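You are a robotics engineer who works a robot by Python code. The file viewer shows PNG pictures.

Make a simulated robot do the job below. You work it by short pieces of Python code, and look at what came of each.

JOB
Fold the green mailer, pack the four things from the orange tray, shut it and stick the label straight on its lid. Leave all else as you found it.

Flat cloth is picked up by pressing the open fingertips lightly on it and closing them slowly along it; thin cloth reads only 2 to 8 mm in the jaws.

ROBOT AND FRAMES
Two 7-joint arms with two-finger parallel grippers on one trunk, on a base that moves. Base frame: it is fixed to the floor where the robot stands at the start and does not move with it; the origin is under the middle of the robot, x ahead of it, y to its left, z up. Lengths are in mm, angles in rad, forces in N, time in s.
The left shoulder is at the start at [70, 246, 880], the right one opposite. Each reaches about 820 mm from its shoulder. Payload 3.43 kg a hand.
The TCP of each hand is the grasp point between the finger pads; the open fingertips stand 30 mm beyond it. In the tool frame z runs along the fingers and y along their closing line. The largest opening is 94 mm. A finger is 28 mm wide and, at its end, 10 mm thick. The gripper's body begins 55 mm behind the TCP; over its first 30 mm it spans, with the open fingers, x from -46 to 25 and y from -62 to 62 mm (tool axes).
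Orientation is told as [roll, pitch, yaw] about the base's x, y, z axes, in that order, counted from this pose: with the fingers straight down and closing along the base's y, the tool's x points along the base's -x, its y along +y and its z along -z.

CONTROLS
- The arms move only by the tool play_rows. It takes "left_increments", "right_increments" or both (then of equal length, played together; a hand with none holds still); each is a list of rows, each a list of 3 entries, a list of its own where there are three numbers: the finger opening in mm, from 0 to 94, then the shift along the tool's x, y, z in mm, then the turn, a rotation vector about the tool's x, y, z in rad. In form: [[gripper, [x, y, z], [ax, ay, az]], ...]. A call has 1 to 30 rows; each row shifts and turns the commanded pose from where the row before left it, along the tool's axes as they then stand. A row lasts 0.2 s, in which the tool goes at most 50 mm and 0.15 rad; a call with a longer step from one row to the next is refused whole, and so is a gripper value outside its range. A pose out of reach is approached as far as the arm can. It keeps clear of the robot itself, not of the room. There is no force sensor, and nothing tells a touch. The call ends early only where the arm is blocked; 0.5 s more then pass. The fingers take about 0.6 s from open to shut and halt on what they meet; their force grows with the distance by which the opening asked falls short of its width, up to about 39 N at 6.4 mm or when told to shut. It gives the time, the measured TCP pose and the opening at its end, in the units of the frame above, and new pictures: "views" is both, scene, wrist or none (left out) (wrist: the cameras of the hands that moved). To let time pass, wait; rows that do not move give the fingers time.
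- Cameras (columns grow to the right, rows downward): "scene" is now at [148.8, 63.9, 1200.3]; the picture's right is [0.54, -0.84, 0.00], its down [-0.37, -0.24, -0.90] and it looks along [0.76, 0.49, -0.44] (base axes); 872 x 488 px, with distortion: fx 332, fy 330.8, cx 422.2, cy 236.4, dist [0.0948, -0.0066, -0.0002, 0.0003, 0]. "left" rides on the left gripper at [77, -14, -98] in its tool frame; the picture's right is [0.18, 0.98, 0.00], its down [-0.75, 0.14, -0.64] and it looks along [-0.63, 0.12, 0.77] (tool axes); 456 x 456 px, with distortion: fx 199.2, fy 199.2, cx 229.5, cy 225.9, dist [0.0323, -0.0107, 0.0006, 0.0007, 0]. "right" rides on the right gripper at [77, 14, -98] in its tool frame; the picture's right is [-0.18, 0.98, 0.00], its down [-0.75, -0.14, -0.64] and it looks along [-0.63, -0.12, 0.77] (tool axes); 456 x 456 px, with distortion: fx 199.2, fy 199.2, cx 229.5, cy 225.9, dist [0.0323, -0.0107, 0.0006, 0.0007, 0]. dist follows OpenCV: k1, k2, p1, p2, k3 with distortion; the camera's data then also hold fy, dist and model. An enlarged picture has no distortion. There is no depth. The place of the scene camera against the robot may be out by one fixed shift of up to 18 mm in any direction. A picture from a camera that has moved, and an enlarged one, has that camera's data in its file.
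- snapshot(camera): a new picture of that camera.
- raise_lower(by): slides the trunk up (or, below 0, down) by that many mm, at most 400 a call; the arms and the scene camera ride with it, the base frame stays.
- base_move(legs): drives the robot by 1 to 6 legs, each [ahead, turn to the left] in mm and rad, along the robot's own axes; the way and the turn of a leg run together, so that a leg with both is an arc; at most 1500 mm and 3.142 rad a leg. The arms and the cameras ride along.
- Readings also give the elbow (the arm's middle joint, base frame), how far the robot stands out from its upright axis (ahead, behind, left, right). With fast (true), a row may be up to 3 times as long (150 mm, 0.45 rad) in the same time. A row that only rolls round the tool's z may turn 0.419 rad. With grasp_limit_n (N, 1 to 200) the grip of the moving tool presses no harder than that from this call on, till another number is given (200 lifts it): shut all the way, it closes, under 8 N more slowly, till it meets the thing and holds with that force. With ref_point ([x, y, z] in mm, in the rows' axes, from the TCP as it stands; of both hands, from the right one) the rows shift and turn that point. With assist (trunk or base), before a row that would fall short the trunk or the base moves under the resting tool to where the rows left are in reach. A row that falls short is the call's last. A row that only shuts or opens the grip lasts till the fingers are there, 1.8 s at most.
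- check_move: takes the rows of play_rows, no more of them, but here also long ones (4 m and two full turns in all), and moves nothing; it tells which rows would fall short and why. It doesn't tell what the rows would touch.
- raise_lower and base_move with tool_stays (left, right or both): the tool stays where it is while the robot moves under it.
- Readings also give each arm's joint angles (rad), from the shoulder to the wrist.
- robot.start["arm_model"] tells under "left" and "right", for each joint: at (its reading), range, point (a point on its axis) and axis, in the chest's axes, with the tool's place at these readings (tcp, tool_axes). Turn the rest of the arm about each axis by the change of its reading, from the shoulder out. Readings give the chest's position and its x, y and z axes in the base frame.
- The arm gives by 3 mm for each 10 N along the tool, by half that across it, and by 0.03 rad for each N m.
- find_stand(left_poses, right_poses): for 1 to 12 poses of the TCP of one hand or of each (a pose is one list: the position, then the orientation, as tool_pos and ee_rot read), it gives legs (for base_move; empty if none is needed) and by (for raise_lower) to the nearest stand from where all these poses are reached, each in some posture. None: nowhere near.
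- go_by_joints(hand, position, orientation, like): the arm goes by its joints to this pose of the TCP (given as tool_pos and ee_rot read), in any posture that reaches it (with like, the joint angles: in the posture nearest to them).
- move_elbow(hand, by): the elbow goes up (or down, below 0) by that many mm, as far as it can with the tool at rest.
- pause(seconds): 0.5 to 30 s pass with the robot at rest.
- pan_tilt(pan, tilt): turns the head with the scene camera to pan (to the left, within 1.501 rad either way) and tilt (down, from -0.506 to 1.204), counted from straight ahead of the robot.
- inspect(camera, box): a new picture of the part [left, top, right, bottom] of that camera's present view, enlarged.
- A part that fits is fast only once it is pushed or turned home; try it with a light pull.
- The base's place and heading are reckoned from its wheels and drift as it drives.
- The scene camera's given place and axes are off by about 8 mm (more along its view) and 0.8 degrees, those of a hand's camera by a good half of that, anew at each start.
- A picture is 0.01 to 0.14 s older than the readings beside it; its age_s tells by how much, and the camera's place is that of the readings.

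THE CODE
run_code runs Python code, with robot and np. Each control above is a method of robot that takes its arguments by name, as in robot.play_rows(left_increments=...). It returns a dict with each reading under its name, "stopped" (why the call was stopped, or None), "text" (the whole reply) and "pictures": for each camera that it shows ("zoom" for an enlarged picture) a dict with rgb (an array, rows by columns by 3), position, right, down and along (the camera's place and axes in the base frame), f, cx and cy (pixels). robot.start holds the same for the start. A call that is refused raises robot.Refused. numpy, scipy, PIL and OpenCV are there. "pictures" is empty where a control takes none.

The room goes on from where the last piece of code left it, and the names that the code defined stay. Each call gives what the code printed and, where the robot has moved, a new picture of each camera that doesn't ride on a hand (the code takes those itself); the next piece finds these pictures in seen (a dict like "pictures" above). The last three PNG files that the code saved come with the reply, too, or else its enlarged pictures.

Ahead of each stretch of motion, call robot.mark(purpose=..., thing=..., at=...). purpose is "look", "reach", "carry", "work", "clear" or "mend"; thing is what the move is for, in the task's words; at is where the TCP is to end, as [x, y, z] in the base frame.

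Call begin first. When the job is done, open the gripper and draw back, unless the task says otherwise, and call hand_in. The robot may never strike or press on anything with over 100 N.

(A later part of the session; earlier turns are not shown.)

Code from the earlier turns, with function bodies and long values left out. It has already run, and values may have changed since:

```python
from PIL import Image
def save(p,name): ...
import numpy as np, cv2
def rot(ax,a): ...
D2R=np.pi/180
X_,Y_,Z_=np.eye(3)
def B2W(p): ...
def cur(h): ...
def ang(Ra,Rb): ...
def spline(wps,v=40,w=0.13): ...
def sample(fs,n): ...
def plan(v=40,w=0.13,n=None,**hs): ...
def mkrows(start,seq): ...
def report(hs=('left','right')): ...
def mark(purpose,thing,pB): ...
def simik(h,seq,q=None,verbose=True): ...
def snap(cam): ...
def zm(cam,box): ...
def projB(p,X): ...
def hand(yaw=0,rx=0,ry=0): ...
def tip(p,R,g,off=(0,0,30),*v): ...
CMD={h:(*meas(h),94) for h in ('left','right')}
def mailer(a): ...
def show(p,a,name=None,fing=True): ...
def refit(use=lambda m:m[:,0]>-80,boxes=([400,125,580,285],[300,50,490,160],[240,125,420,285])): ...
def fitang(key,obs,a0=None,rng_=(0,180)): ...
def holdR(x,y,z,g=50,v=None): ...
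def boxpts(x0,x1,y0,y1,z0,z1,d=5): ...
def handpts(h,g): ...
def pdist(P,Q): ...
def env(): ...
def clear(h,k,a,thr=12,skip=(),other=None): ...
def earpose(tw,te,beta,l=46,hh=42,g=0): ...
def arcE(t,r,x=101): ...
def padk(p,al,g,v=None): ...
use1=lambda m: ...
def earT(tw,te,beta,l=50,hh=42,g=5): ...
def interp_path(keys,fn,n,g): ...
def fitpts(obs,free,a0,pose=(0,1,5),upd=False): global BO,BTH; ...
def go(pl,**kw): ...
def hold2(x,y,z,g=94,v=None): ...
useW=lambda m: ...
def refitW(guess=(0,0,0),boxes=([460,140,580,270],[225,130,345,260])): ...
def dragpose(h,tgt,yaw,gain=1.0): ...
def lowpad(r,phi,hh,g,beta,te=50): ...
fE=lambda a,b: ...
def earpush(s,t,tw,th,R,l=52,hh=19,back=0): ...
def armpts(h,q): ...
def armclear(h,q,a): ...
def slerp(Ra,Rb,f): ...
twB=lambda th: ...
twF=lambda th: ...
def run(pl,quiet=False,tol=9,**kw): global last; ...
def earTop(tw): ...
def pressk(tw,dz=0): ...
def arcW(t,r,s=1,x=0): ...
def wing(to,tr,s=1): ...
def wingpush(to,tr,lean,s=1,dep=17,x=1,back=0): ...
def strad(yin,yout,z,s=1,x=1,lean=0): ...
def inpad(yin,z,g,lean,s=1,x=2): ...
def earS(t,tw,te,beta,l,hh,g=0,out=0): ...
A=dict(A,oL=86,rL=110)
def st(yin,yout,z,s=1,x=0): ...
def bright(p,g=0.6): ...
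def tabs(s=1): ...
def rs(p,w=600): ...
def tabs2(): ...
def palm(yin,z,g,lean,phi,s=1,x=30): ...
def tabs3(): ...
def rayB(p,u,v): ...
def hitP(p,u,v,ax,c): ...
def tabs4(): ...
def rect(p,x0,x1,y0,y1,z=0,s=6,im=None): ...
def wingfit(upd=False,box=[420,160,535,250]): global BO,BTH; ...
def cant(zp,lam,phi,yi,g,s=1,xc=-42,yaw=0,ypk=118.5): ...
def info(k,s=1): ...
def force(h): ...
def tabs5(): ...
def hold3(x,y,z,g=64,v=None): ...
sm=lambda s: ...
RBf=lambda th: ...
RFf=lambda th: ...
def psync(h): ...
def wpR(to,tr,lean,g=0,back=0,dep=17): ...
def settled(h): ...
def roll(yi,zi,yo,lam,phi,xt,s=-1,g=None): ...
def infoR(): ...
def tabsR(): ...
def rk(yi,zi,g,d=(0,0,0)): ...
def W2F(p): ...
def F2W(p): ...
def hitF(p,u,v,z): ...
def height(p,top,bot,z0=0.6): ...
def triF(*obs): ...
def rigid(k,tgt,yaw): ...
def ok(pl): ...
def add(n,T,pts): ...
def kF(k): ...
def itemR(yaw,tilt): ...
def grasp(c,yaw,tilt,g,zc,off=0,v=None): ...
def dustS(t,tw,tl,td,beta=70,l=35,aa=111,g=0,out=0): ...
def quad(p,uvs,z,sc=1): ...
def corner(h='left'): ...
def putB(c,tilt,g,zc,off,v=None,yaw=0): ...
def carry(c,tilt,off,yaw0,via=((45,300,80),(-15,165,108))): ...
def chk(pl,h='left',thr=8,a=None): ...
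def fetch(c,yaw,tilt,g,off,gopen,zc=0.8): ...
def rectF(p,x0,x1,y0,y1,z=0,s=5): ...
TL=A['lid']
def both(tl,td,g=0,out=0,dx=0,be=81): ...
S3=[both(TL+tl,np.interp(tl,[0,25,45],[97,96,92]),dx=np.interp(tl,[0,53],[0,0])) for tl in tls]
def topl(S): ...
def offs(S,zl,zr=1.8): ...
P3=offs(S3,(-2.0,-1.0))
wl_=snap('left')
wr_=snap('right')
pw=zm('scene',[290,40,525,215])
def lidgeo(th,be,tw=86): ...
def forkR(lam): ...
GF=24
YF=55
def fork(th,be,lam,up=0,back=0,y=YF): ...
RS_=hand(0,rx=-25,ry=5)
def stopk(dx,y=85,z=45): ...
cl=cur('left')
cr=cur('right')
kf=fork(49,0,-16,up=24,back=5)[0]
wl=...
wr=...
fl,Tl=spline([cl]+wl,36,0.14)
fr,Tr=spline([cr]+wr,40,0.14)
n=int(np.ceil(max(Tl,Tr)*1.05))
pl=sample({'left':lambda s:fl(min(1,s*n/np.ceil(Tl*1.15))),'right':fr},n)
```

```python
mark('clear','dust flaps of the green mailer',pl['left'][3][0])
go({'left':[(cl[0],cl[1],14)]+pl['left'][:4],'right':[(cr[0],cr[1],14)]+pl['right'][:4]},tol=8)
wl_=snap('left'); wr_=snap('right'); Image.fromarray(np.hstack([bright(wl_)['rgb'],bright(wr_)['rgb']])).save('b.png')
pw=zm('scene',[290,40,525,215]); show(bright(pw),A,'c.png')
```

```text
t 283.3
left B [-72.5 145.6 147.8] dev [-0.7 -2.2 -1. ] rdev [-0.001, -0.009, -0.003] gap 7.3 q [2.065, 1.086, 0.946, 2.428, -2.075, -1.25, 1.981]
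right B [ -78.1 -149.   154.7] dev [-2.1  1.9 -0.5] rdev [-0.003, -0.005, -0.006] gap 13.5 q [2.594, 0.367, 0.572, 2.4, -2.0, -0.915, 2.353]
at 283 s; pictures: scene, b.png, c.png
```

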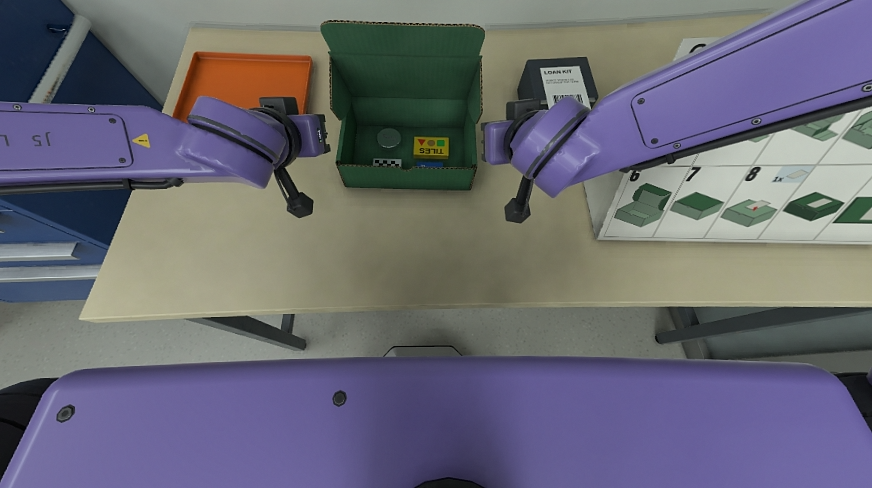

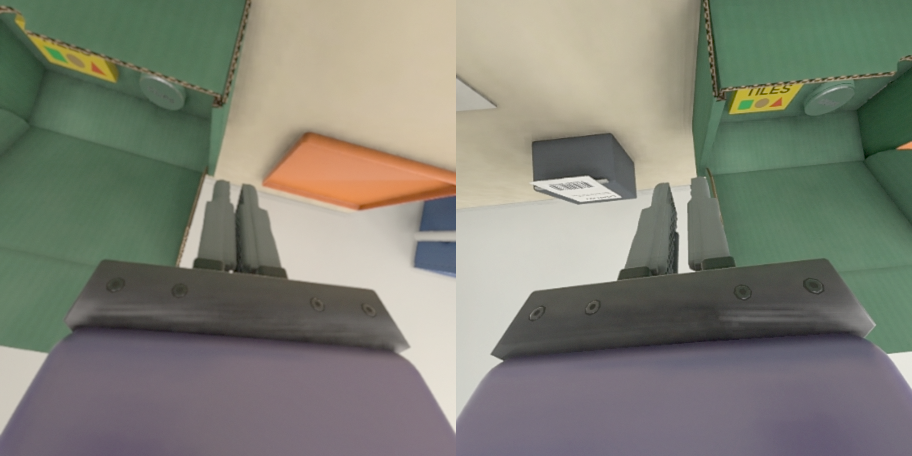

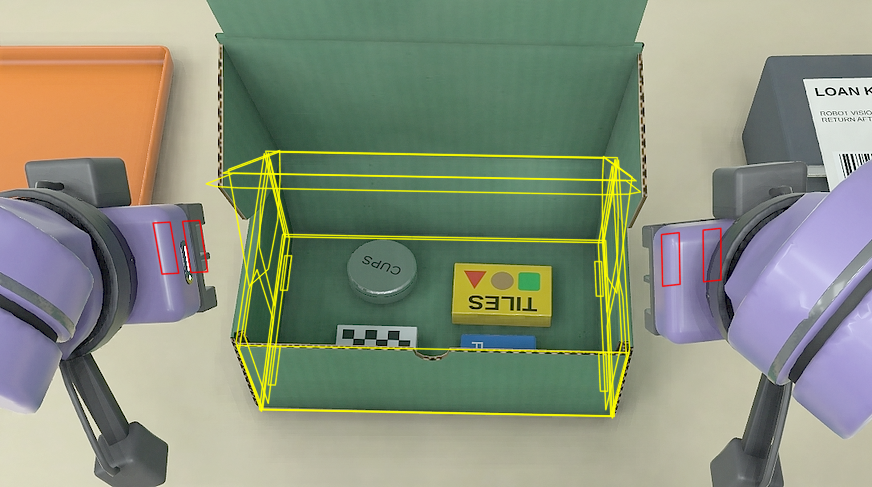

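```python
pw2=zm('scene',[290,10,525,200]); save(bright(pw2),'a.png')
obs=[(pw,'lid',2,(217,35)),(pw,'lid',1,(643,43)),(pw,'dL',4,(217,204)),(pw,'dR',4,(646,205)),(pw,'F',2,(238,342)),(pw,'F',1,(627,349)),(pw,'base',3,(260,409)),(pw,'base',0,(612,416)),(pw,'base',2,(285,234)),(pw,'base',1,(602,240))]
M,a,t=fitpts(obs,['lid','dL','dR','F'],dict(A,lid=30),upd=True); A.update({k:float(a[k]) for k in ('lid','dL','dR','F')})
show(bright(pw2),A,'b.png')
z1=zm('left',[160,130,250,220]); z2=zm('right',[206,130,296,220]); Image.fromarray(np.hstack([bright(z1)['rgb'],bright(z2)['rgb']])).save('c.png')
```

```text
pose [-0.  -0.1  0.   0.   0.  -0.1] {'lid': 30.1, 'dL': 82.6, 'dR': 81.8, 'F': 89.4} res [ 1.8  1.7 11.3  6.9  0.8  0.8  0.8  1.3  2.2  2.6]
at 283 s; pictures: a.png, b.png, c.png
```

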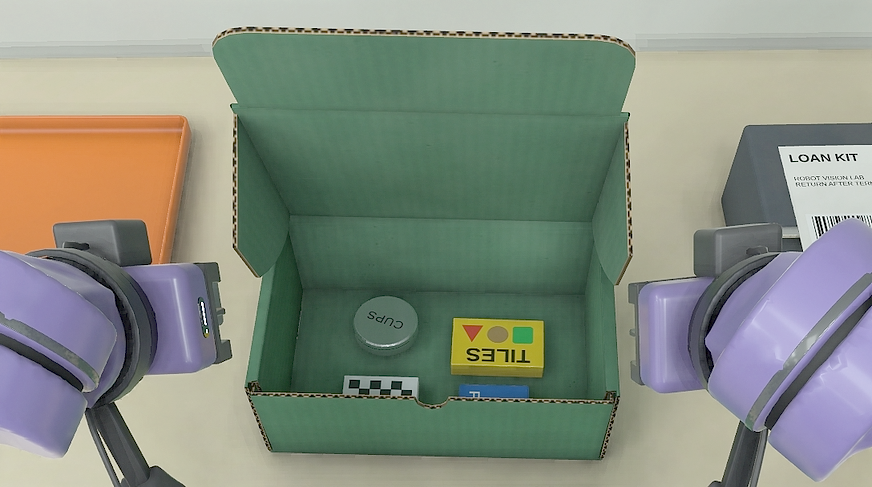

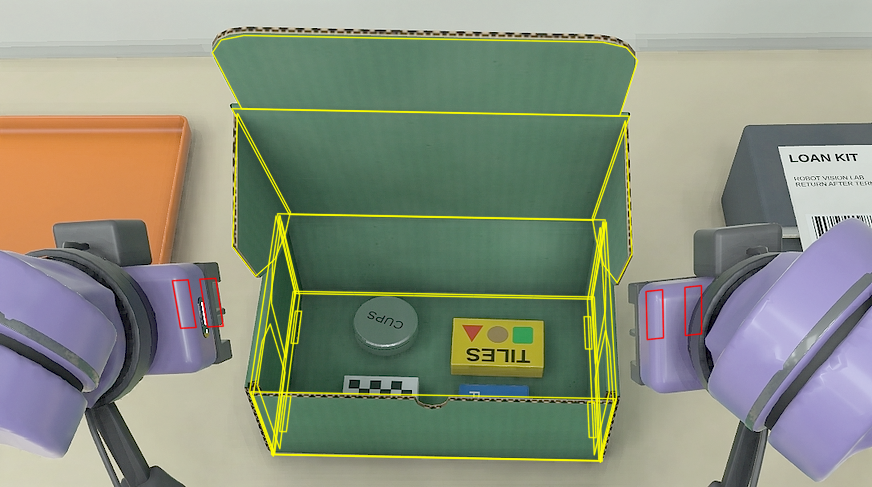

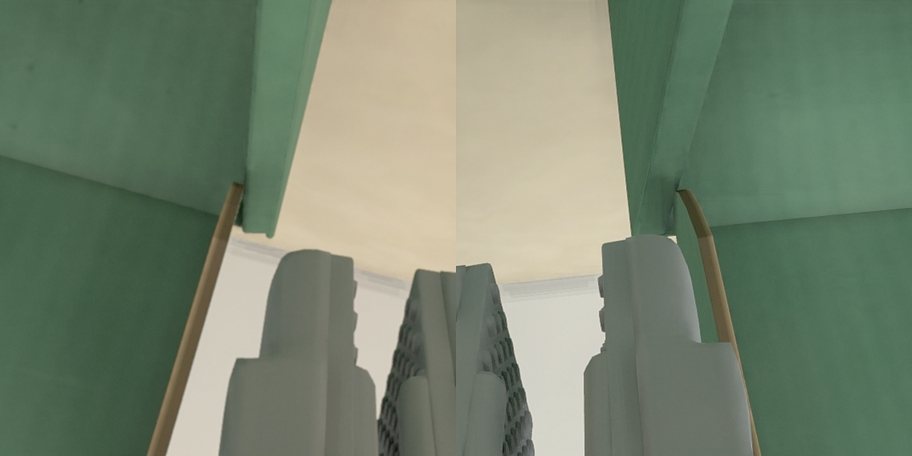

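```python
YF=40
def fork(th,be,lam,up=0,y=None,d0=45,dn=0):
    C,d,n=lidgeo(th,be); R=forkR(lam); c=-R[:,1] if R[0,1]<0 else R[:,1]; rel=lam+90-th-be
    # fingertip outline (along c from the far pad, along tool z): pad corner r~1, back corner r~4
    cands=[(np.array([1,-1.]),1.),(np.array([6.,-4.]),4.)]; best=None
    off=c*1+R[:,2]*-1 if rel>0 else c*6+R[:,2]*-4; r=1 if rel>0 else 4; dd=d0-1 if rel>0 else d0-6-4*(-rel)*D2R
    P=C+(1.2+r+dn)*n+dd*d-off
    return (P-c*GF/2+[0,YF if y is None else y,0]-R[:,2]*(30+up),R,GF)
RS_=hand(0,rx=-35,ry=4)
def stopk(dx,y=86,z=45): return tip([97.5+dx,y,z],RS_,0)
FS=[(26.5,0,0),(30,7,0),(35,13,0),(41,16,0),(47,18,3),(52,22,10),(55,29,18),(57,38,26),(58,49,32),(58,61,33),(58.5,73,32),(59,84,30),(59.5,93,28),(60,99,26),(61,102,25)]
seqT=[fork(*f) for f in FS]; kf=fork(26.5,0,0,up=34,dn=4)
cl=cur('left'); cr=cur('right')
wl=[tip([10,186,116],hand(0,rx=-22,ry=-18),0),tip([106,165,86],hand(0,rx=-33,ry=2),0),stopk(14,92,50),(*stopk(3),10)]
wr=[tip([-64,-165,200],hand(30,rx=4,ry=-26),18),tip([-62,-110,282],hand(60,ry=-12),24),tip([-30,-10,304],hand(84,ry=-3),24),kf]
pl=plan(left=wl,right=wr,v=40,w=0.14); print(len(pl['left']),ok(pl))
for h in pl: chk(pl,h,thr=8)
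Q=simik('right',pl['right']+seqT)[len(pl['right']):]
for f,k,q in zip(FS,seqT,Q): print(f,(k[0]+30*k[1][:,2]).round(0),clear('right',k,dict(A,lid=f[0]+4,T=f[1],dL=90,dR=90),thr=10,skip=('f/T',),other=wl[-1]),q[3].round(2))
print(ok({'left':pl['left']+[pl['left'][-1]]*len(seqT),'right':pl['right']+seqT}))
print([round(ang(a[1],b[1]),3) for a,b in zip(seqT,seqT[1:])])
```

```text
13 True
left maxerr 0.001 maxstep 0.35 q [ 1.57  0.35  1.2   0.74 -0.22 -1.48  0.54] elbowB [-202.  288.  300.]
12 ['f+/B 7', 'f+/eBL 7', 'f+/lid 7', 'f+/dL 8', 'f-/B 7', 'f-/lid 7', 'f-/dL 8'] ('lid', 77)
right maxerr 0.001 maxstep 0.47 q [ 2.21 -0.16  1.08  0.86 -0.08 -1.97 -0.03] elbowB [-235. -209.  470.]
right maxerr 0.001 maxstep 0.47 q [ 2.43 -0.19  0.87  1.78 -0.95 -0.91  0.35] elbowB [-272. -204.  512.]
(26.5, 0, 0) [-16.  40. 250.] [] 0.98
(30, 7, 0) [-31.  40. 242.] [] 1.09
(35, 13, 0) [-49.  40. 229.] [] 1.21
(41, 16, 0) [-66.  40. 214.] [] 1.31
(47, 18, 3) [-80.  40. 197.] [] 1.44
(52, 22, 10) [-91.  40. 179.] [] 1.61
(55, 29, 18) [-97.  40. 164.] [] 1.74
(57, 38, 26) [-100.   40.  149.] [] 1.84
(58, 49, 32) [-100.   40.  137.] [] 1.9
(58, 61, 33) [-96.  40. 128.] [] 1.9
(58.5, 73, 32) [-92.  40. 120.] [] 1.88
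(59, 84, 30) [-88.  40. 114.] [] 1.85
(59.5, 93, 28) [-84.  40. 110.] [] 1.82
(60, 99, 26) [-81.  40. 107.] [] 1.79
(61, 102, 25) [-80.  40. 105.] [] 1.78
True
[np.float64(0.0), np.float64(0.0), np.float64(0.0), np.float64(0.052), np.float64(0.122), np.float64(0.14), np.float64(0.14), np.float64(0.105), np.float64(0.017), np.float64(0.017), np.float64(0.035), np.float64(0.035), np.float64(0.035), np.float64(0.017)]
at 283 s; pictures: scene
```

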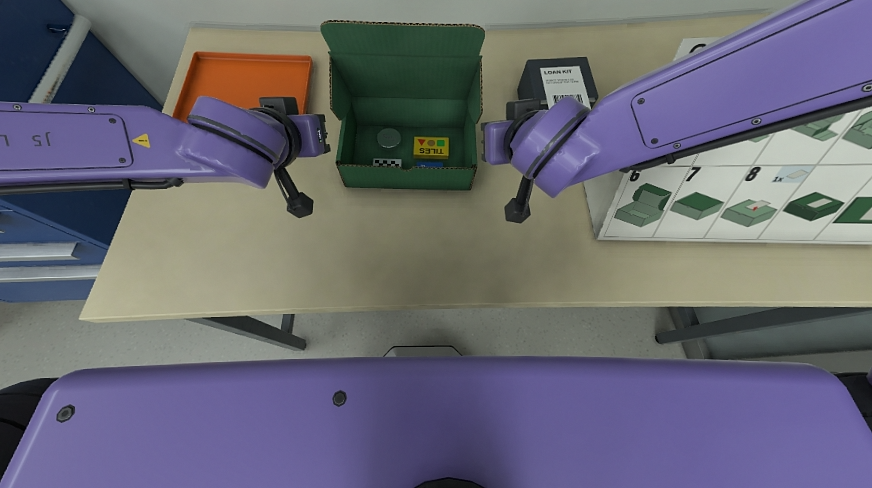

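```python
import inspect as _insp
for h in pl:
    for k in pl[h]:
        print(h,np.round(k[0],0),np.round(k[1][:,2],2),np.round(k[1][:,1],2),round(k[2],1))
print(ok(pl))
p=snap('scene'); 
print(type(p))
```

```text
left [-64. 164. 148.] [ 0.65 -0.13 -0.75] [ 0.01  0.99 -0.16] 6.5
left [-53. 177. 148.] [ 0.58 -0.18 -0.8 ] [ 0.02  0.98 -0.21] 4.9
left [-38. 188. 146.] [ 0.49 -0.24 -0.84] [ 0.02  0.96 -0.26] 3.4
left [-21. 194. 145.] [ 0.41 -0.29 -0.86] [ 0.01  0.95 -0.32] 1.8
left [ -2. 197. 143.] [ 0.32 -0.35 -0.88] [ 0.    0.93 -0.37] 0.2
left [ 26. 196. 138.] [ 0.23 -0.41 -0.88] [ 0.01  0.91 -0.42] 0.0
left [ 64. 192. 130.] [ 0.13 -0.46 -0.88] [ 0.01  0.88 -0.47] 0.0
left [ 96. 186. 119.] [ 0.03 -0.51 -0.86] [ 0.01  0.86 -0.51] 0.0
left [108. 177. 108.] [-0.04 -0.55 -0.84] [ 0.    0.84 -0.55] 0.0
left [112. 145.  91.] [-0.05 -0.56 -0.83] [ 0.    0.83 -0.56] 0.0
left [113. 113.  77.] [-0.07 -0.57 -0.82] [ 0.    0.82 -0.57] 0.0
left [111. 105.  72.] [-0.07 -0.57 -0.82] [ 0.    0.82 -0.57] 0.0
left [103. 103.  70.] [-0.07 -0.57 -0.82] [ 0.    0.82 -0.57] 0.0
right [ -77. -160.  175.] [ 0.64  0.09 -0.76] [-0.22  0.97 -0.08] 15.5
right [ -77. -165.  195.] [ 0.57  0.09 -0.82] [-0.31  0.94 -0.11] 16.4
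right [ -77. -167.  214.] [ 0.49  0.07 -0.87] [-0.39  0.91 -0.14] 17.4
right [ -77. -166.  234.] [ 0.42  0.06 -0.91] [-0.49  0.86 -0.17] 18.5
right [ -76. -160.  255.] [ 0.37  0.06 -0.93] [-0.59  0.79 -0.18] 19.8
right [ -74. -147.  276.] [ 0.32  0.05 -0.95] [-0.68  0.71 -0.19] 21.1
right [ -72. -131.  295.] [ 0.27  0.03 -0.96] [-0.76  0.62 -0.19] 22.5
right [ -69. -113.  310.] [ 0.22  0.   -0.98] [-0.84  0.52 -0.18] 23.8
right [-63. -91. 319.] [ 0.17  0.01 -0.99] [-0.9   0.41 -0.15] 24.0
right [-51. -61. 328.] [ 0.12  0.01 -0.99] [-0.95  0.29 -0.12] 24.0
right [-38. -27. 333.] [ 0.08  0.   -1.  ] [-0.98  0.17 -0.07] 24.0
right [-26.   6. 331.] [ 0.04  0.   -1.  ] [-1.    0.07 -0.04] 24.0
right [-12.  40. 316.] [ 0. -0. -1.] [-1. -0. -0.] 24.0
True
<class 'dict'>
at 283 s; pictures: scene
```

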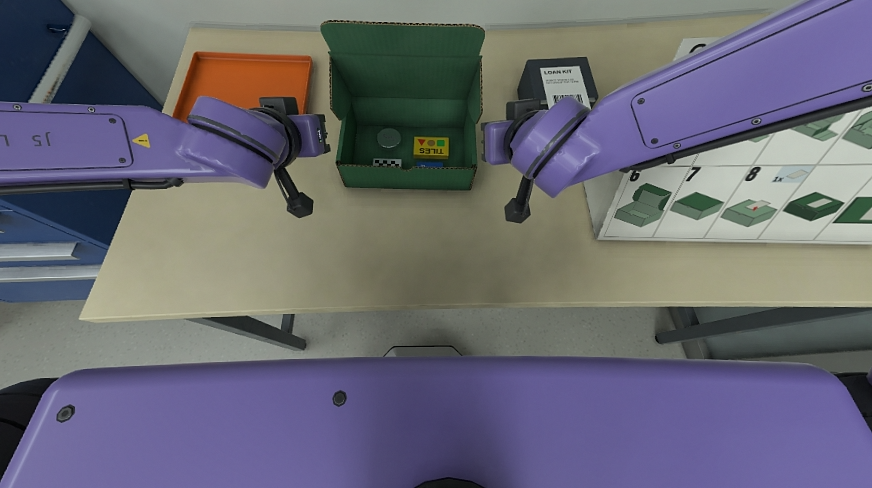

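```python
mark('reach','tuck flap of the mailer lid',pl['right'][-1][0])
go(pl)
report()
ps=snap('scene'); pr=snap('right'); pl_=snap('left')
show(ps,A,'s1'); show(pr,A,'r1'); show(pl_,A,'l1')
```

```text
t 286.8
left B [101.7 102.9  69.9] dev [-0.9 -0.3  0.3] rdev [0.002, -0.008, -0.001] gap 0.1 q [1.574, 0.363, 1.194, 0.761, -0.234, -1.468, 0.541]
right B [-14.9  40.9 314.1] dev [-2.6  0.9 -1.7] rdev [-0.001, -0.006, -0.004] gap 24.1 q [2.208, -0.15, 1.11, 0.876, -0.11, -1.965, -0.005]
left B [101.7 102.9  69.9] dev [-0.9 -0.3  0.3] rdev [0.002, -0.008, -0.001] gap 0.1 q [1.574, 0.363, 1.194, 0.761, -0.234, -1.468, 0.541]
right B [-14.9  40.9 314.1] dev [-2.6  0.9 -1.7] rdev [-0.001, -0.006, -0.004] gap 24.1 q [2.208, -0.15, 1.11, 0.876, -0.11, -1.965, -0.005]
Traceback (most recent call last):
  File "code193", line 6, in <module>
    show(ps,A,'s1'); show(pr,A,'r1'); show(pl_,A,'l1')
    ~~~~^^^^^^^^^^^
ValueError: unknown file extension:
at 287 s; pictures: scene
```

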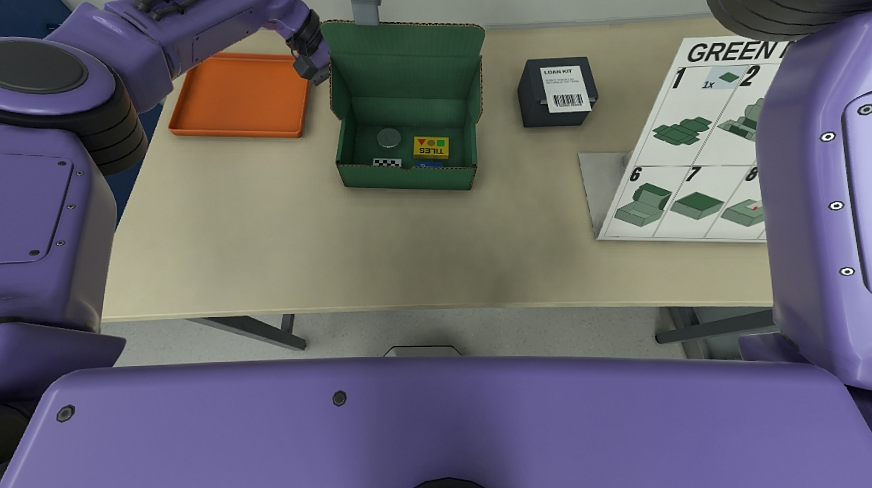

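```python
show(ps,A,'s1.png'); show(pr,A,'r1.png'); show(pl_,A,'l1.png')
print([ (np.round(k[0],0).tolist()) for k in seqT], len(seqT))
```

```text
[[-16.0, 40.0, 280.0], [-31.0, 40.0, 272.0], [-49.0, 40.0, 259.0], [-66.0, 40.0, 244.0], [-82.0, 40.0, 227.0], [-97.0, 40.0, 209.0], [-107.0, 40.0, 192.0], [-113.0, 40.0, 176.0], [-115.0, 40.0, 162.0], [-113.0, 40.0, 153.0], [-108.0, 40.0, 145.0], [-103.0, 40.0, 140.0], [-98.0, 40.0, 136.0], [-94.0, 40.0, 134.0], [-93.0, 40.0, 132.0]] 15
at 287 s; pictures: s1.png, r1.png, l1.png
```

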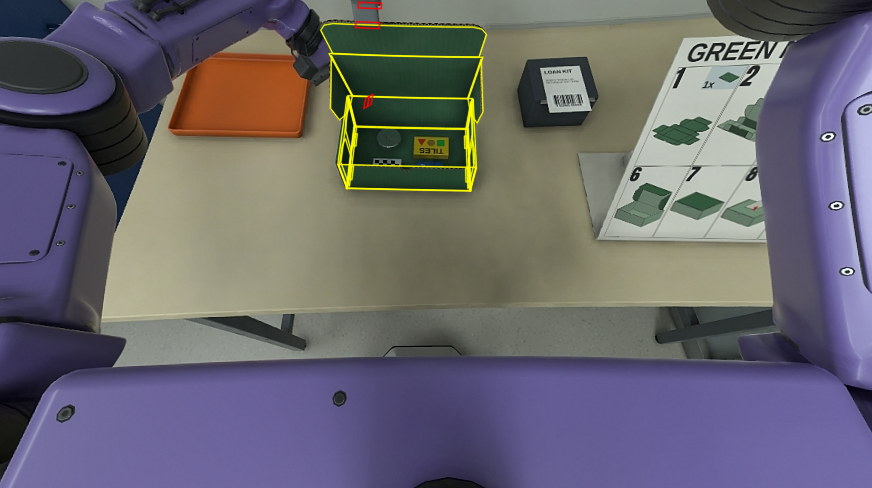

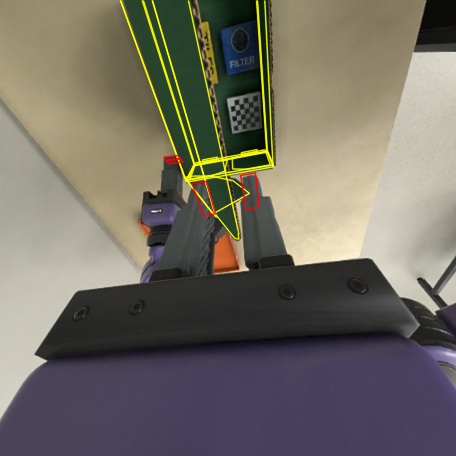

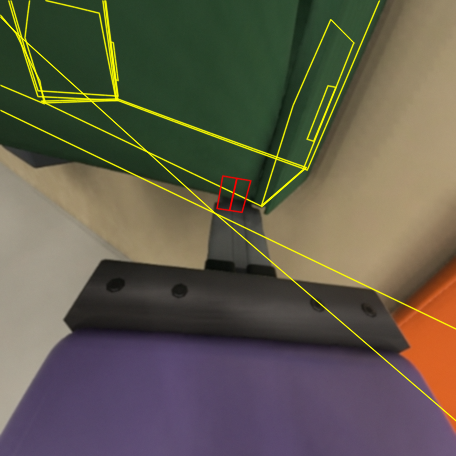

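```python
mark('work','fold the tuck flap and lower the lid',seqT[-1][0])
go({'right':seqT[:7]})
print(force('right'),force('left'))
ps=snap('scene'); pr=snap('right'); pl_=snap('left')
A2=dict(A); A2['lid']=55+4; A2['T']=29
show(ps,A2,'s1.png'); show(pr,A2,'r1.png'); show(pl_,A2,'l1.png')
```

```text
t 289.3
left B [101.5 102.7  70. ] dev [-1.1 -0.4  0.4] rdev [0.002, -0.008, -0.001] gap 0.1 q [1.574, 0.363, 1.194, 0.759, -0.234, -1.468, 0.539]
right B [-109.1   43.4  191.9] dev [-2.3  3.4 -0.3] rdev [-0.0, -0.013, -0.004] gap 23.9 q [2.405, -0.035, 1.03, 1.744, -0.75, -1.185, 0.272]
(array([-15.,  23.,  -3.]), 28) (array([-7., -3.,  3.]), 9)
at 289 s; pictures: scene, s1.png, r1.png, l1.png
```

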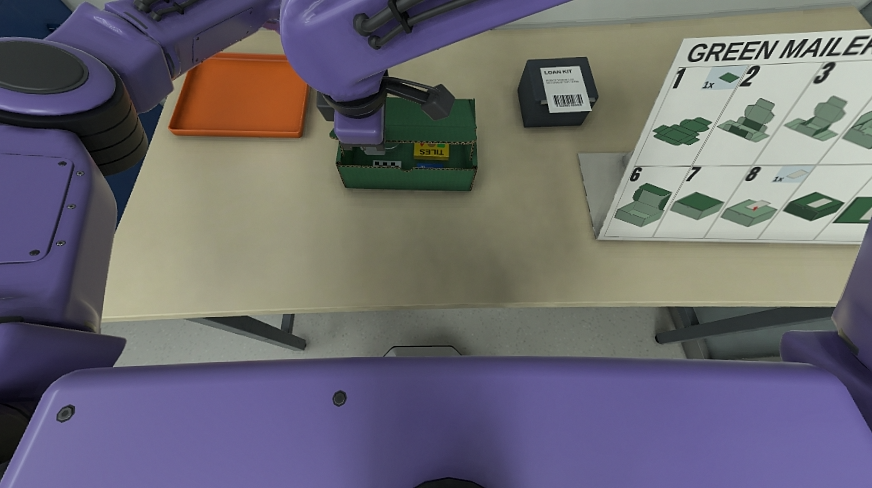

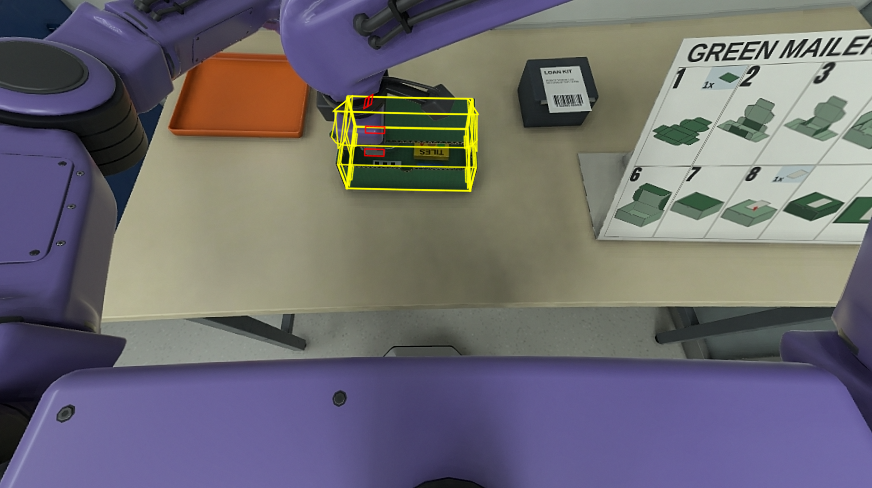

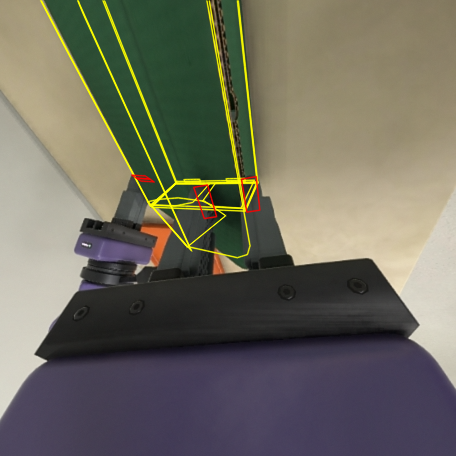

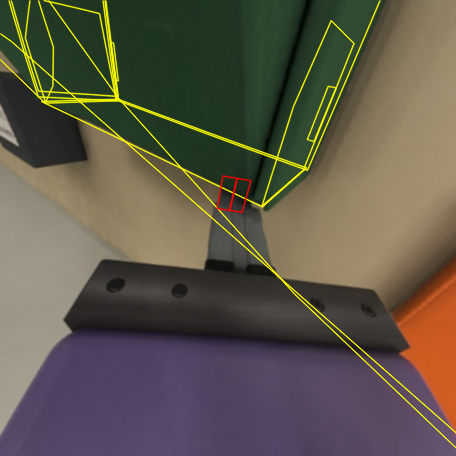

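```python
z1=zm('scene',[310,70,500,200]); 
save(bright(z1['rgb']) if False else z1['rgb'],'z1.png') if False else None
show(z1,A2,'z1.png')
z2=zm('right',[150,120,330,300]); show(z2,A2,'z2.png')
```

```text
at 289 s; pictures: z1.png, z2.png
```

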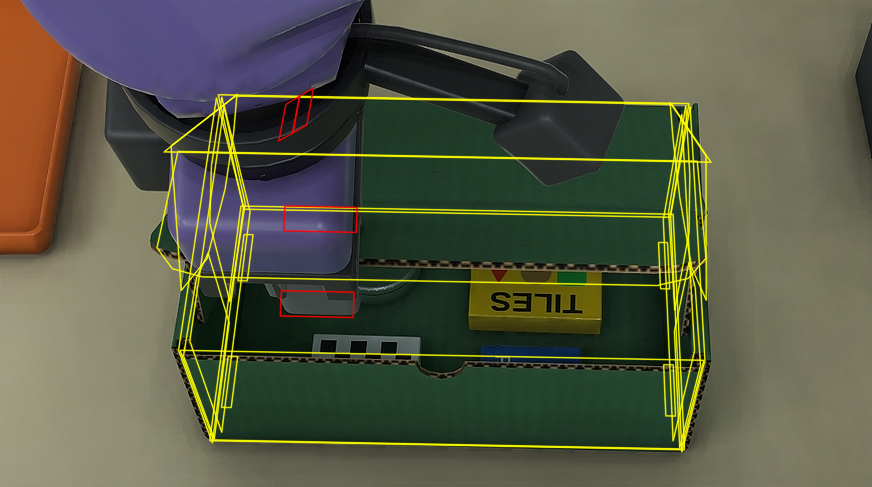

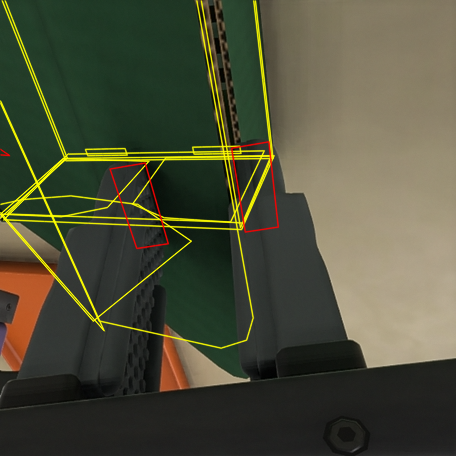

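```python
import PIL.Image as I
I.fromarray(bright(z1['rgb']) if False else np.clip((z1['rgb']/255.)**0.6*255,0,255).astype('uint8')).save('z1.png')
z3=zm('right',[0,0,300,300]); I.fromarray(np.clip((z3['rgb']/255.)**0.6*255,0,255).astype('uint8')).resize((900,900)).save('z3.png')
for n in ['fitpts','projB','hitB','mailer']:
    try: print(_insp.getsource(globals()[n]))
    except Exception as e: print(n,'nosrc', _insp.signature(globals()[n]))
```

```text
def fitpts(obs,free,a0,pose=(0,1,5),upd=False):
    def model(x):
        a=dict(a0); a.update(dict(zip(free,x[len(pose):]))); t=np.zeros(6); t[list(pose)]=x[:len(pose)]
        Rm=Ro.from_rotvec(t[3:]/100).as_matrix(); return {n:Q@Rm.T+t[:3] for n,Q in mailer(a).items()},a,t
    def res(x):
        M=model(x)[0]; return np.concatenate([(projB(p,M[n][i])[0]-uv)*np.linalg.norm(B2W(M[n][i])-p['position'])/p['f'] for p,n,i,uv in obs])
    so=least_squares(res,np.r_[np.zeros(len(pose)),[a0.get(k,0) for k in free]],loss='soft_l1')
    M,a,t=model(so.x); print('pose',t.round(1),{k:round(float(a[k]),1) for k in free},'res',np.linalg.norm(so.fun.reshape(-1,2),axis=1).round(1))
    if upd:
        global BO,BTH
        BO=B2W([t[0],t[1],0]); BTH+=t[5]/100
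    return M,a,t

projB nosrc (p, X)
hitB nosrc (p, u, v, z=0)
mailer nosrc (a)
at 289 s; pictures: z1.png, z3.png
```

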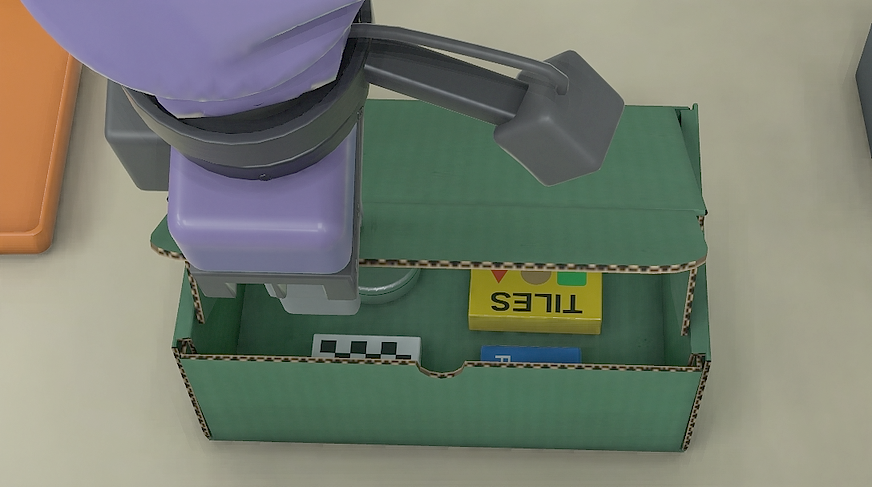

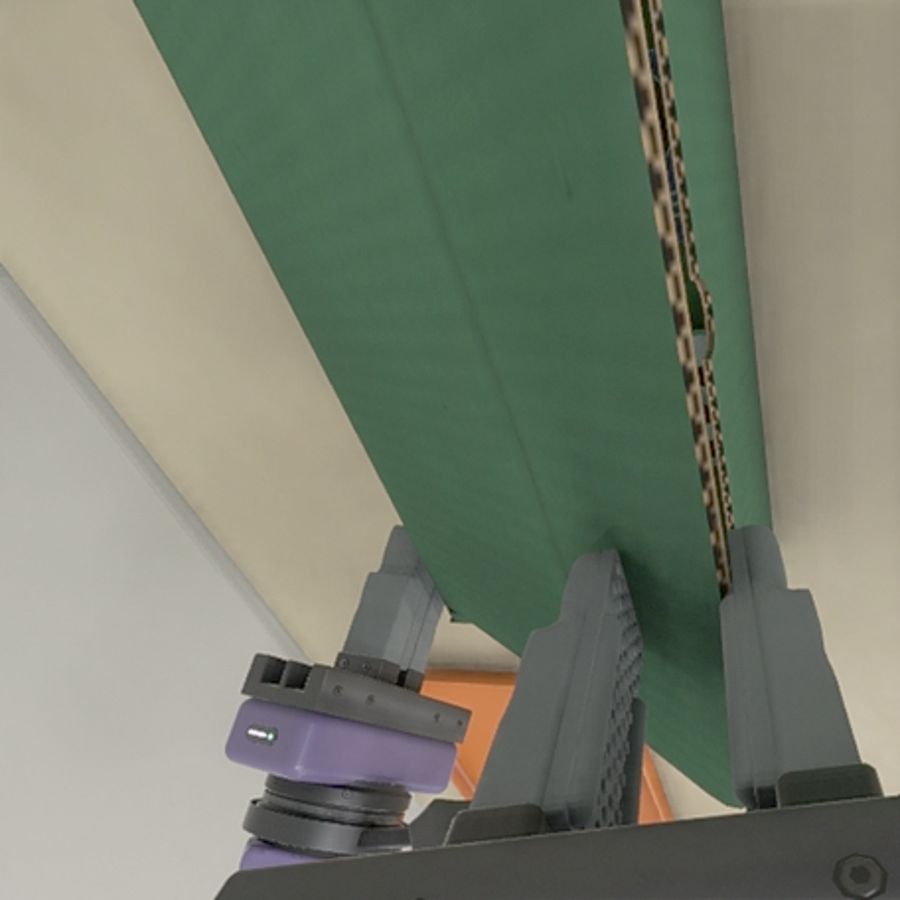

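```python
from scipy.optimize import least_squares
def linedist(p,P0,uv):
    a=projB(p,P0+[0,-60,0])[0]; b=projB(p,P0+[0,60,0])[0]; t=(b-a)/np.linalg.norm(b-a); n=np.array([-t[1],t[0]])
    return (np.array(uv)-a)@n*np.linalg.norm(B2W(P0)-p['position'])/p['f']
def fitlid(cr,ed,hi=(),x0=(55,29,86)):
    def res(x):
        C,d,n=lidgeo(*x); H=np.array([77.3+76*np.cos(x[2]*D2R),0,-1.2+76*np.sin(x[2]*D2R)])
        return [linedist(p,C,uv) for p,uv in cr]+[linedist(p,C+70*d,uv) for p,uv in ed]+[linedist(p,H,uv) for p,uv in hi]+[(x[2]-88)*0.1]
    so=least_squares(res,x0); C,d,n=lidgeo(*so.x); print('th,be,tw',so.x.round(1),'res',np.round(so.fun,1),'C',C.round(1),'E',(C+70*d).round(1)); return so.x
s3=z3['rgb'].shape[0]/900; print(z3['rgb'].shape,z1['rgb'].shape)
x=fitlid([(z1,(650,210)),(z1,(400,206)),(z3,(445*s3,230*s3)),(z3,(540*s3,500*s3))],[(z1,(650,267)),(z1,(400,263)),(z3,(650*s3,130*s3)),(z3,(705*s3,480*s3))],[(z1,(650,106)),(z1,(420,101))])
```

```text
(456, 456, 3) (487, 872, 3)
th,be,tw [61.8 -1.8 89.4] res [ 0.5  0.1 -0.6  0.   1.6  1.3 -2.1 -0.7  0.6  1.   0.1] C [-55.9   0.  146.5] E [-116.6    0.   181.5]
at 289 s; pictures: none, as the robot has not moved
```

```python
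A0=dict(A); A0.update(B=89.4,lid=61.8+0.6,T=-1.8,dL=88,dR=88)
M=mailer(A0)
for n in ['T','lid','dL']: print(n,np.round(M[n],1).tolist())
Af=dict(A); Af.update({k:0 for k in A}); Mf=mailer(Af)
for n in ['T','lid','dL']: print('flat',n,np.round(Mf[n],1).tolist())
print(robot.start['arm_model']['left'].keys() if isinstance(robot.start['arm_model']['left'],dict) else None)
am=robot.start['arm_model']['left']
print([j['range'] for j in am['joints']] if 'joints' in am else am)
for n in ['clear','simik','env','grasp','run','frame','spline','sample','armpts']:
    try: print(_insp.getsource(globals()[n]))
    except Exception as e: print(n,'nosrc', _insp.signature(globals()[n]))
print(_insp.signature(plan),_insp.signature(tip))
show(z1,A0,'z1.png'); show(pl_,A0,'l1.png')
```

```text
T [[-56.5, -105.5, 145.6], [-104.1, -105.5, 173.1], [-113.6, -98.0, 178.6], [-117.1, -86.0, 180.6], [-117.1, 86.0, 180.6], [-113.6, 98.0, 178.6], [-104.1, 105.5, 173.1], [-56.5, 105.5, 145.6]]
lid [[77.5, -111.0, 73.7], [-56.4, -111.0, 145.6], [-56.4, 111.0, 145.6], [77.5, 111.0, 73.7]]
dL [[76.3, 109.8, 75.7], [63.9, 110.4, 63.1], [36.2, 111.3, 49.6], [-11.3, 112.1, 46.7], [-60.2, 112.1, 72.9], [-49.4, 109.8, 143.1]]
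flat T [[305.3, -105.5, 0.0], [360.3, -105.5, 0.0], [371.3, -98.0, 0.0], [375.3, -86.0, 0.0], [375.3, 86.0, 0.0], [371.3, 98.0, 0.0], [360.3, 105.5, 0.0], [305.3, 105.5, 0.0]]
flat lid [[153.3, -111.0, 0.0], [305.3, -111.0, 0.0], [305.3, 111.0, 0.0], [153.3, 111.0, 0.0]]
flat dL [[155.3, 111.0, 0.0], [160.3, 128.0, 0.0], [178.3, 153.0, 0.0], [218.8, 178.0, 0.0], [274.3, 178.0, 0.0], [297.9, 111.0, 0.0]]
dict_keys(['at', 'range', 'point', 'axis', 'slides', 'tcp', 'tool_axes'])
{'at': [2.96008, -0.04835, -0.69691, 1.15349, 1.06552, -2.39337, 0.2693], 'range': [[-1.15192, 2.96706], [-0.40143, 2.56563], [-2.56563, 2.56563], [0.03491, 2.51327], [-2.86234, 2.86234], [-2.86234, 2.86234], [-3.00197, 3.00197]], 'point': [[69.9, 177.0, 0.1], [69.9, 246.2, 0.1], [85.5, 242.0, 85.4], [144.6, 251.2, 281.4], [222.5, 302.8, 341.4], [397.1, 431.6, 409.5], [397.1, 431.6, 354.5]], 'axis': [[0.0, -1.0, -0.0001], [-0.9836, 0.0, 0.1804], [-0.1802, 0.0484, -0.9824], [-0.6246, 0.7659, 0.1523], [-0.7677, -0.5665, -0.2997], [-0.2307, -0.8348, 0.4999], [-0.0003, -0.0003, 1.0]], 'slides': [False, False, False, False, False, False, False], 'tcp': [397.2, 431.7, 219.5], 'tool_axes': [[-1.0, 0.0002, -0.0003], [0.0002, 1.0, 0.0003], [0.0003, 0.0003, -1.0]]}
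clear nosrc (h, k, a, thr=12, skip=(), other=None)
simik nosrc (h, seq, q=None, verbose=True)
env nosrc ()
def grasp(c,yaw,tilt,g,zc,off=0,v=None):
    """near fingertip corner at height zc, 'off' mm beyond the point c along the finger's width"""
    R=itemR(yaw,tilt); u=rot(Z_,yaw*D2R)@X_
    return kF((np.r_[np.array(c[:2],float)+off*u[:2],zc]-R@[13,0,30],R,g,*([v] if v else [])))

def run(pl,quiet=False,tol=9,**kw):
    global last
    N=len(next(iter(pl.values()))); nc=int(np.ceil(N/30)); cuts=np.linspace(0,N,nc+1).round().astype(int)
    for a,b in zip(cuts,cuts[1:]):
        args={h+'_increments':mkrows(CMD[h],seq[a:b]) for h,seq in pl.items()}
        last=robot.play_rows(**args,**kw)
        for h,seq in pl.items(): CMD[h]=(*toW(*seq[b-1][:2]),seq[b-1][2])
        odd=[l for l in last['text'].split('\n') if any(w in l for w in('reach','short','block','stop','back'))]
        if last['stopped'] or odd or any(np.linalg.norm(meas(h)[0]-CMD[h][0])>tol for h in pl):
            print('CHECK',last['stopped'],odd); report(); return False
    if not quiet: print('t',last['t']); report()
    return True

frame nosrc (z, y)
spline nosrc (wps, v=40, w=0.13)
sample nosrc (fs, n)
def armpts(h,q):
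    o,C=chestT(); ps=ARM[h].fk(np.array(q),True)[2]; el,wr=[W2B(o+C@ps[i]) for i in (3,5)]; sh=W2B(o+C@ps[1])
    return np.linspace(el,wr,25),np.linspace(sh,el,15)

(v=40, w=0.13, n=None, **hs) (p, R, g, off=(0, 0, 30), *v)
at 289 s; pictures: z1.png, l1.png
```

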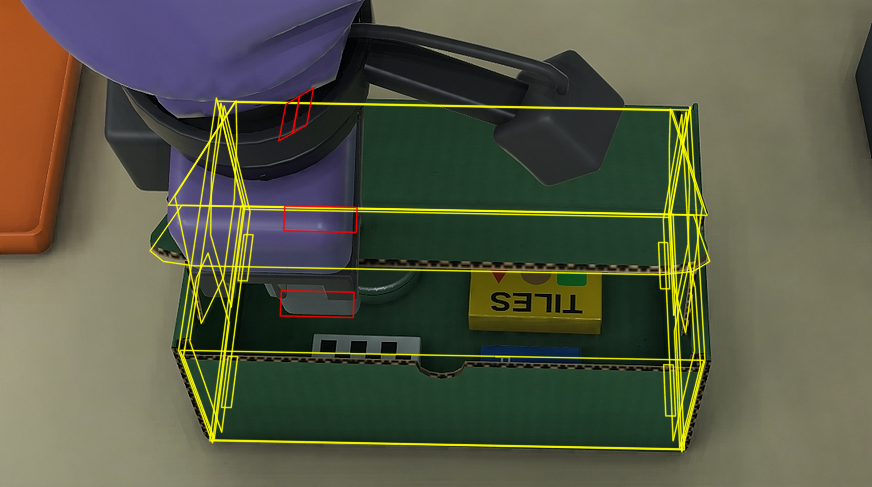

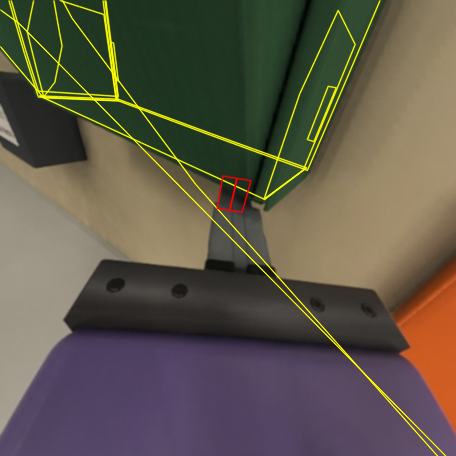

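```python
TW=88.5
def fork2(th,be,lam,d0,g,dn=0,y=40,tw=None,dx=0):
    C,d,n=lidgeo(th,be,TW if tw is None else tw); R=forkR(lam); c=-R[:,1]; rel=lam+90-th-be
    off=c*1+R[:,2]*-1 if rel>0 else c*6+R[:,2]*-4; r=1 if rel>0 else 4; dd=d0-1 if rel>0 else d0-6-4*(-rel)*D2R
    P=C+(1.2+r+dn)*n+dd*d-off
    return (P-c*g/2+[dx,y,0]-R[:,2]*30,R,g)
def pinchT(th,be,dep=17,g=0,y=40):
    C,d,n=lidgeo(th,be,TW); R=forkR(th+be); return (C+(70-dep+30)*d+[0,y,0],R,g)
print(forkR(115).round(2), cur('right')[0].round(1), fork2(61.8,-1.8,18,37,24)[0].round(1))
p1=[fork2(60,-1.8,25,41,24),fork2(57,-1.8,32,46,23),fork2(53,-1.5,39.5,50,20),fork2(49.5,-1,45.5,53,16),pinchT(49,-1,g=12)]
p2=[pinchT(t,b) for t,b in [(48,4),(46,13),(44,23),(42,33),(40,43),(38,53),(36.5,62.5),(35,72),(34,79),(34,81)]]
for k in p1+p2: print(k[0].round(0),k[2])
plq={'right':p1+p2}
print(ok(plq)); Q=simik('right',p1+p2)
for k,q in zip(p1+p2,Q):
    print(np.round(q,2), armclear('right',q,A0))
```

```text
[[ 0.    0.42  0.91]
 [-1.    0.    0.  ]
 [-0.   -0.91  0.42]] [-106.8   40.   192.1] [-106.1   40.   190.1]
[-109.   40.  195.] 24
[-110.   40.  203.] 23
[-106.   40.  214.] 20
[-101.   40.  224.] 16
[-97.  40. 230.] 12
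[-99.  40. 228.] 0
[-101.   40.  223.] 0
[-103.   40.  217.] 0
[-103.   40.  209.] 0
[-101.   40.  201.] 0
[-97.  40. 193.] 0
[-93.  40. 184.] 0
[-87.  40. 175.] 0
[-82.  40. 168.] 0
[-81.  40. 166.] 0
True
right maxerr 0.087 maxstep 0.33 q [ 1.86 -0.35  0.72  1.74 -1.68 -2.81  2.14] elbowB [-211. -160.  367.]
[ 2.48 -0.05  1.01  1.82 -0.86 -1.11  0.35] ('T', 152)
[ 2.57 -0.09  0.99  1.88 -0.96 -1.06  0.46] ('T', 158)
[ 2.65 -0.14  0.98  1.92 -1.07 -1.02  0.57] ('T', 163)
[ 2.72 -0.18  0.96  1.94 -1.16 -1.    0.67] ('T', 165)
[ 2.74 -0.19  0.96  1.95 -1.19 -1.    0.7 ] ('T', 166)
[ 2.79 -0.24  0.95  1.98 -1.26 -0.98  0.81] ('T', 162)
[ 2.86 -0.34  0.94  2.02 -1.37 -0.98  1.  ] ('T', 155)
[ 2.75 -0.35  0.97  2.04 -1.5  -1.24  1.24] ('T', 147)
[ 2.59 -0.35  0.98  2.05 -1.58 -1.55  1.44] ('T', 138)
[ 2.41 -0.35  0.96  2.03 -1.62 -1.88  1.61] ('T', 130)
[ 2.23 -0.35  0.91  1.99 -1.64 -2.19  1.77] ('T', 122)
[ 2.06 -0.35  0.86  1.92 -1.63 -2.49  1.93] ('T', 108)
[ 1.93 -0.35  0.79  1.84 -1.55 -2.8   2.15] ('T', 89)
[ 1.88 -0.35  0.74  1.77 -1.65 -2.81  2.14] ('T', 72)
[ 1.86 -0.35  0.72  1.74 -1.68 -2.81  2.14] ('T', 67)
at 289 s; pictures: scene
```

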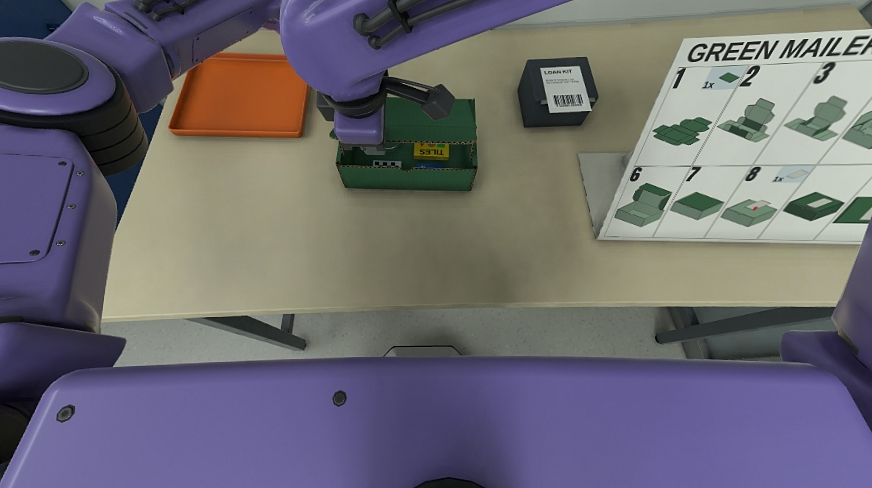

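```python
p2=[pinchT(t,b) for t,b in [(48,4),(46,13),(44,23),(42,33),(40,43),(38,53),(36,63),(34,72),(33.5,76)]]
G3=[(36,77,102,53,8),(39.5,78,94,53,15),(43,79,86,53,21),(46.5,81,78,53,25),(50,83,70,53,26),(53,86,62,53,27),(55.5,90,54,53,27),(57.5,95,46,53,27),(59,100,38,53,27),(60,104,31,53,27),(61,106,26,53,27)]
p3=[fork2(*g) for g in G3]
allp=p1+p2+p3
r=robot.check_move(right_increments=mkrows(CMD['right'],allp)); print(r['text'][:600])
Q=simik('right',allp)
AA=[(60,-2),(57,-2),(53,-2),(49.5,-1),(49,-1),(48,4),(46,13),(44,23),(42,33),(40,43),(38,53),(36,63),(34,72),(33.5,76)]+[g[:2] for g in G3]
def Aof(th,be,tw=None):
    tw=TW if tw is None else tw; a=dict(A); a.update(B=tw,lid=th+90-tw,T=be,dL=88,dR=88); return a
for k,q,(t,b) in zip(allp,Q,AA):
    c=[x for x in clear('right',k,Aof(t,b),thr=10,other=cur('left'))]
    print(k[0].round(0),np.round(q,2), armclear('right',q,Aof(t,b)),c)
```

```text
every row is in reach
right maxerr 0.014 maxstep 0.33 q [ 1.74  0.14  1.38  1.8  -1.37 -1.72  0.7 ] elbowB [-180. -290.  356.]
[-109.   40.  195.] [ 2.48 -0.05  1.01  1.82 -0.86 -1.11  0.35] ('T', 148) ['f+/T 6', 'f-/T 2']
[-110.   40.  203.] [ 2.57 -0.09  0.99  1.88 -0.96 -1.06  0.46] ('T', 149) ['f-/T 2']
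[-106.   40.  214.] [ 2.65 -0.14  0.98  1.92 -1.07 -1.02  0.57] ('T', 151) ['f-/T 2']
[-101.   40.  224.] [ 2.72 -0.18  0.96  1.94 -1.16 -1.    0.67] ('T', 153) ['f-/T 2']
[-97.  40. 230.] [ 2.74 -0.19  0.96  1.95 -1.19 -1.    0.7 ] ('T', 155) ['f+/T 5', 'f-/T 7']
[-99.  40. 228.] [ 2.79 -0.24  0.95  1.98 -1.26 -0.98  0.81] ('T', 155) ['f+/T 1', 'f-/T 1']
[-101.   40.  223.] [ 2.86 -0.34  0.94  2.02 -1.37 -0.98  1.  ] ('T', 155) ['f+/T 1', 'f-/T 1']
[-103.   40.  217.] [ 2.75 -0.35  0.97  2.04 -1.5  -1.24  1.24] ('T', 155) ['f+/T 1', 'f-/T 1']
[-103.   40.  209.] [ 2.59 -0.35  0.98  2.05 -1.58 -1.55  1.44] ('T', 155) ['f+/T 1', 'f-/T 1']
[-101.   40.  201.] [ 2.41 -0.35  0.96  2.03 -1.62 -1.88  1.61] ('T', 155) ['f+/T 1', 'f-/T 1']
[-97.  40. 193.] [ 2.23 -0.35  0.91  1.99 -1.64 -2.19  1.77] ('T', 153) ['f+/T 1', 'f-/T 1']
[-92.  40. 185.] [ 2.07 -0.35  0.86  1.92 -1.63 -2.48  1.93] ('T', 144) ['f+/T 1', 'f-/T 1']
[-85.  40. 178.] [ 1.95 -0.35  0.8   1.85 -1.59 -2.73  2.09] ('T', 134) ['f+/T 1', 'f-/T 1']
[-83.  40. 174.] [ 1.91 -0.35  0.77  1.81 -1.59 -2.81  2.15] ('T', 128) ['f+/T 1', 'f-/T 1']
[-86.  40. 169.] [ 1.89 -0.29  0.84  1.86 -1.69 -2.68  1.98] ('T', 133) ['f+/T 2', 'f-/T 2']
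[-93.  40. 159.] [ 1.89 -0.24  0.91  1.91 -1.75 -2.52  1.83] ('T', 141) ['f+/T 6', 'f-/T 2']
[-99.  40. 151.] [ 1.9  -0.2   0.96  1.95 -1.77 -2.38  1.7 ] ('T', 149) ['f+/T 9', 'f-/T 2']
[-105.   40.  142.] [ 1.89 -0.15  1.02  1.98 -1.78 -2.25  1.57] ('T', 157) ['f-/T 2']
[-109.   40.  135.] [ 1.88 -0.1   1.08  2.   -1.77 -2.13  1.45] ('board', 158) ['f+/T 10', 'f-/T 2']
[-110.   40.  129.] [ 1.86 -0.04  1.14  2.   -1.75 -2.02  1.31] ('board', 146) ['f+/T 10', 'f-/T 2']
[-109.   40.  125.] [ 1.84  0.02  1.19  1.99 -1.71 -1.91  1.18] ('board', 135) ['f-/T 2']
[-107.   40.  122.] [ 1.81  0.07  1.25  1.95 -1.64 -1.83  1.03] ('board', 125) ['f-/T 1']
[-103.   40.  122.] [ 1.78  0.11  1.3   1.91 -1.55 -1.76  0.89] ('board', 117) ['f-/T 0']
[-100.   40.  122.] [ 1.76  0.13  1.35  1.85 -1.45 -1.73  0.77] ('board', 112) ['f-/T 0']
[-97.  40. 122.] [ 1.74  0.14  1.38  1.8  -1.37 -1.72  0.7 ] ('board', 108) ['f-/T 0']
at 289 s; pictures: scene
```

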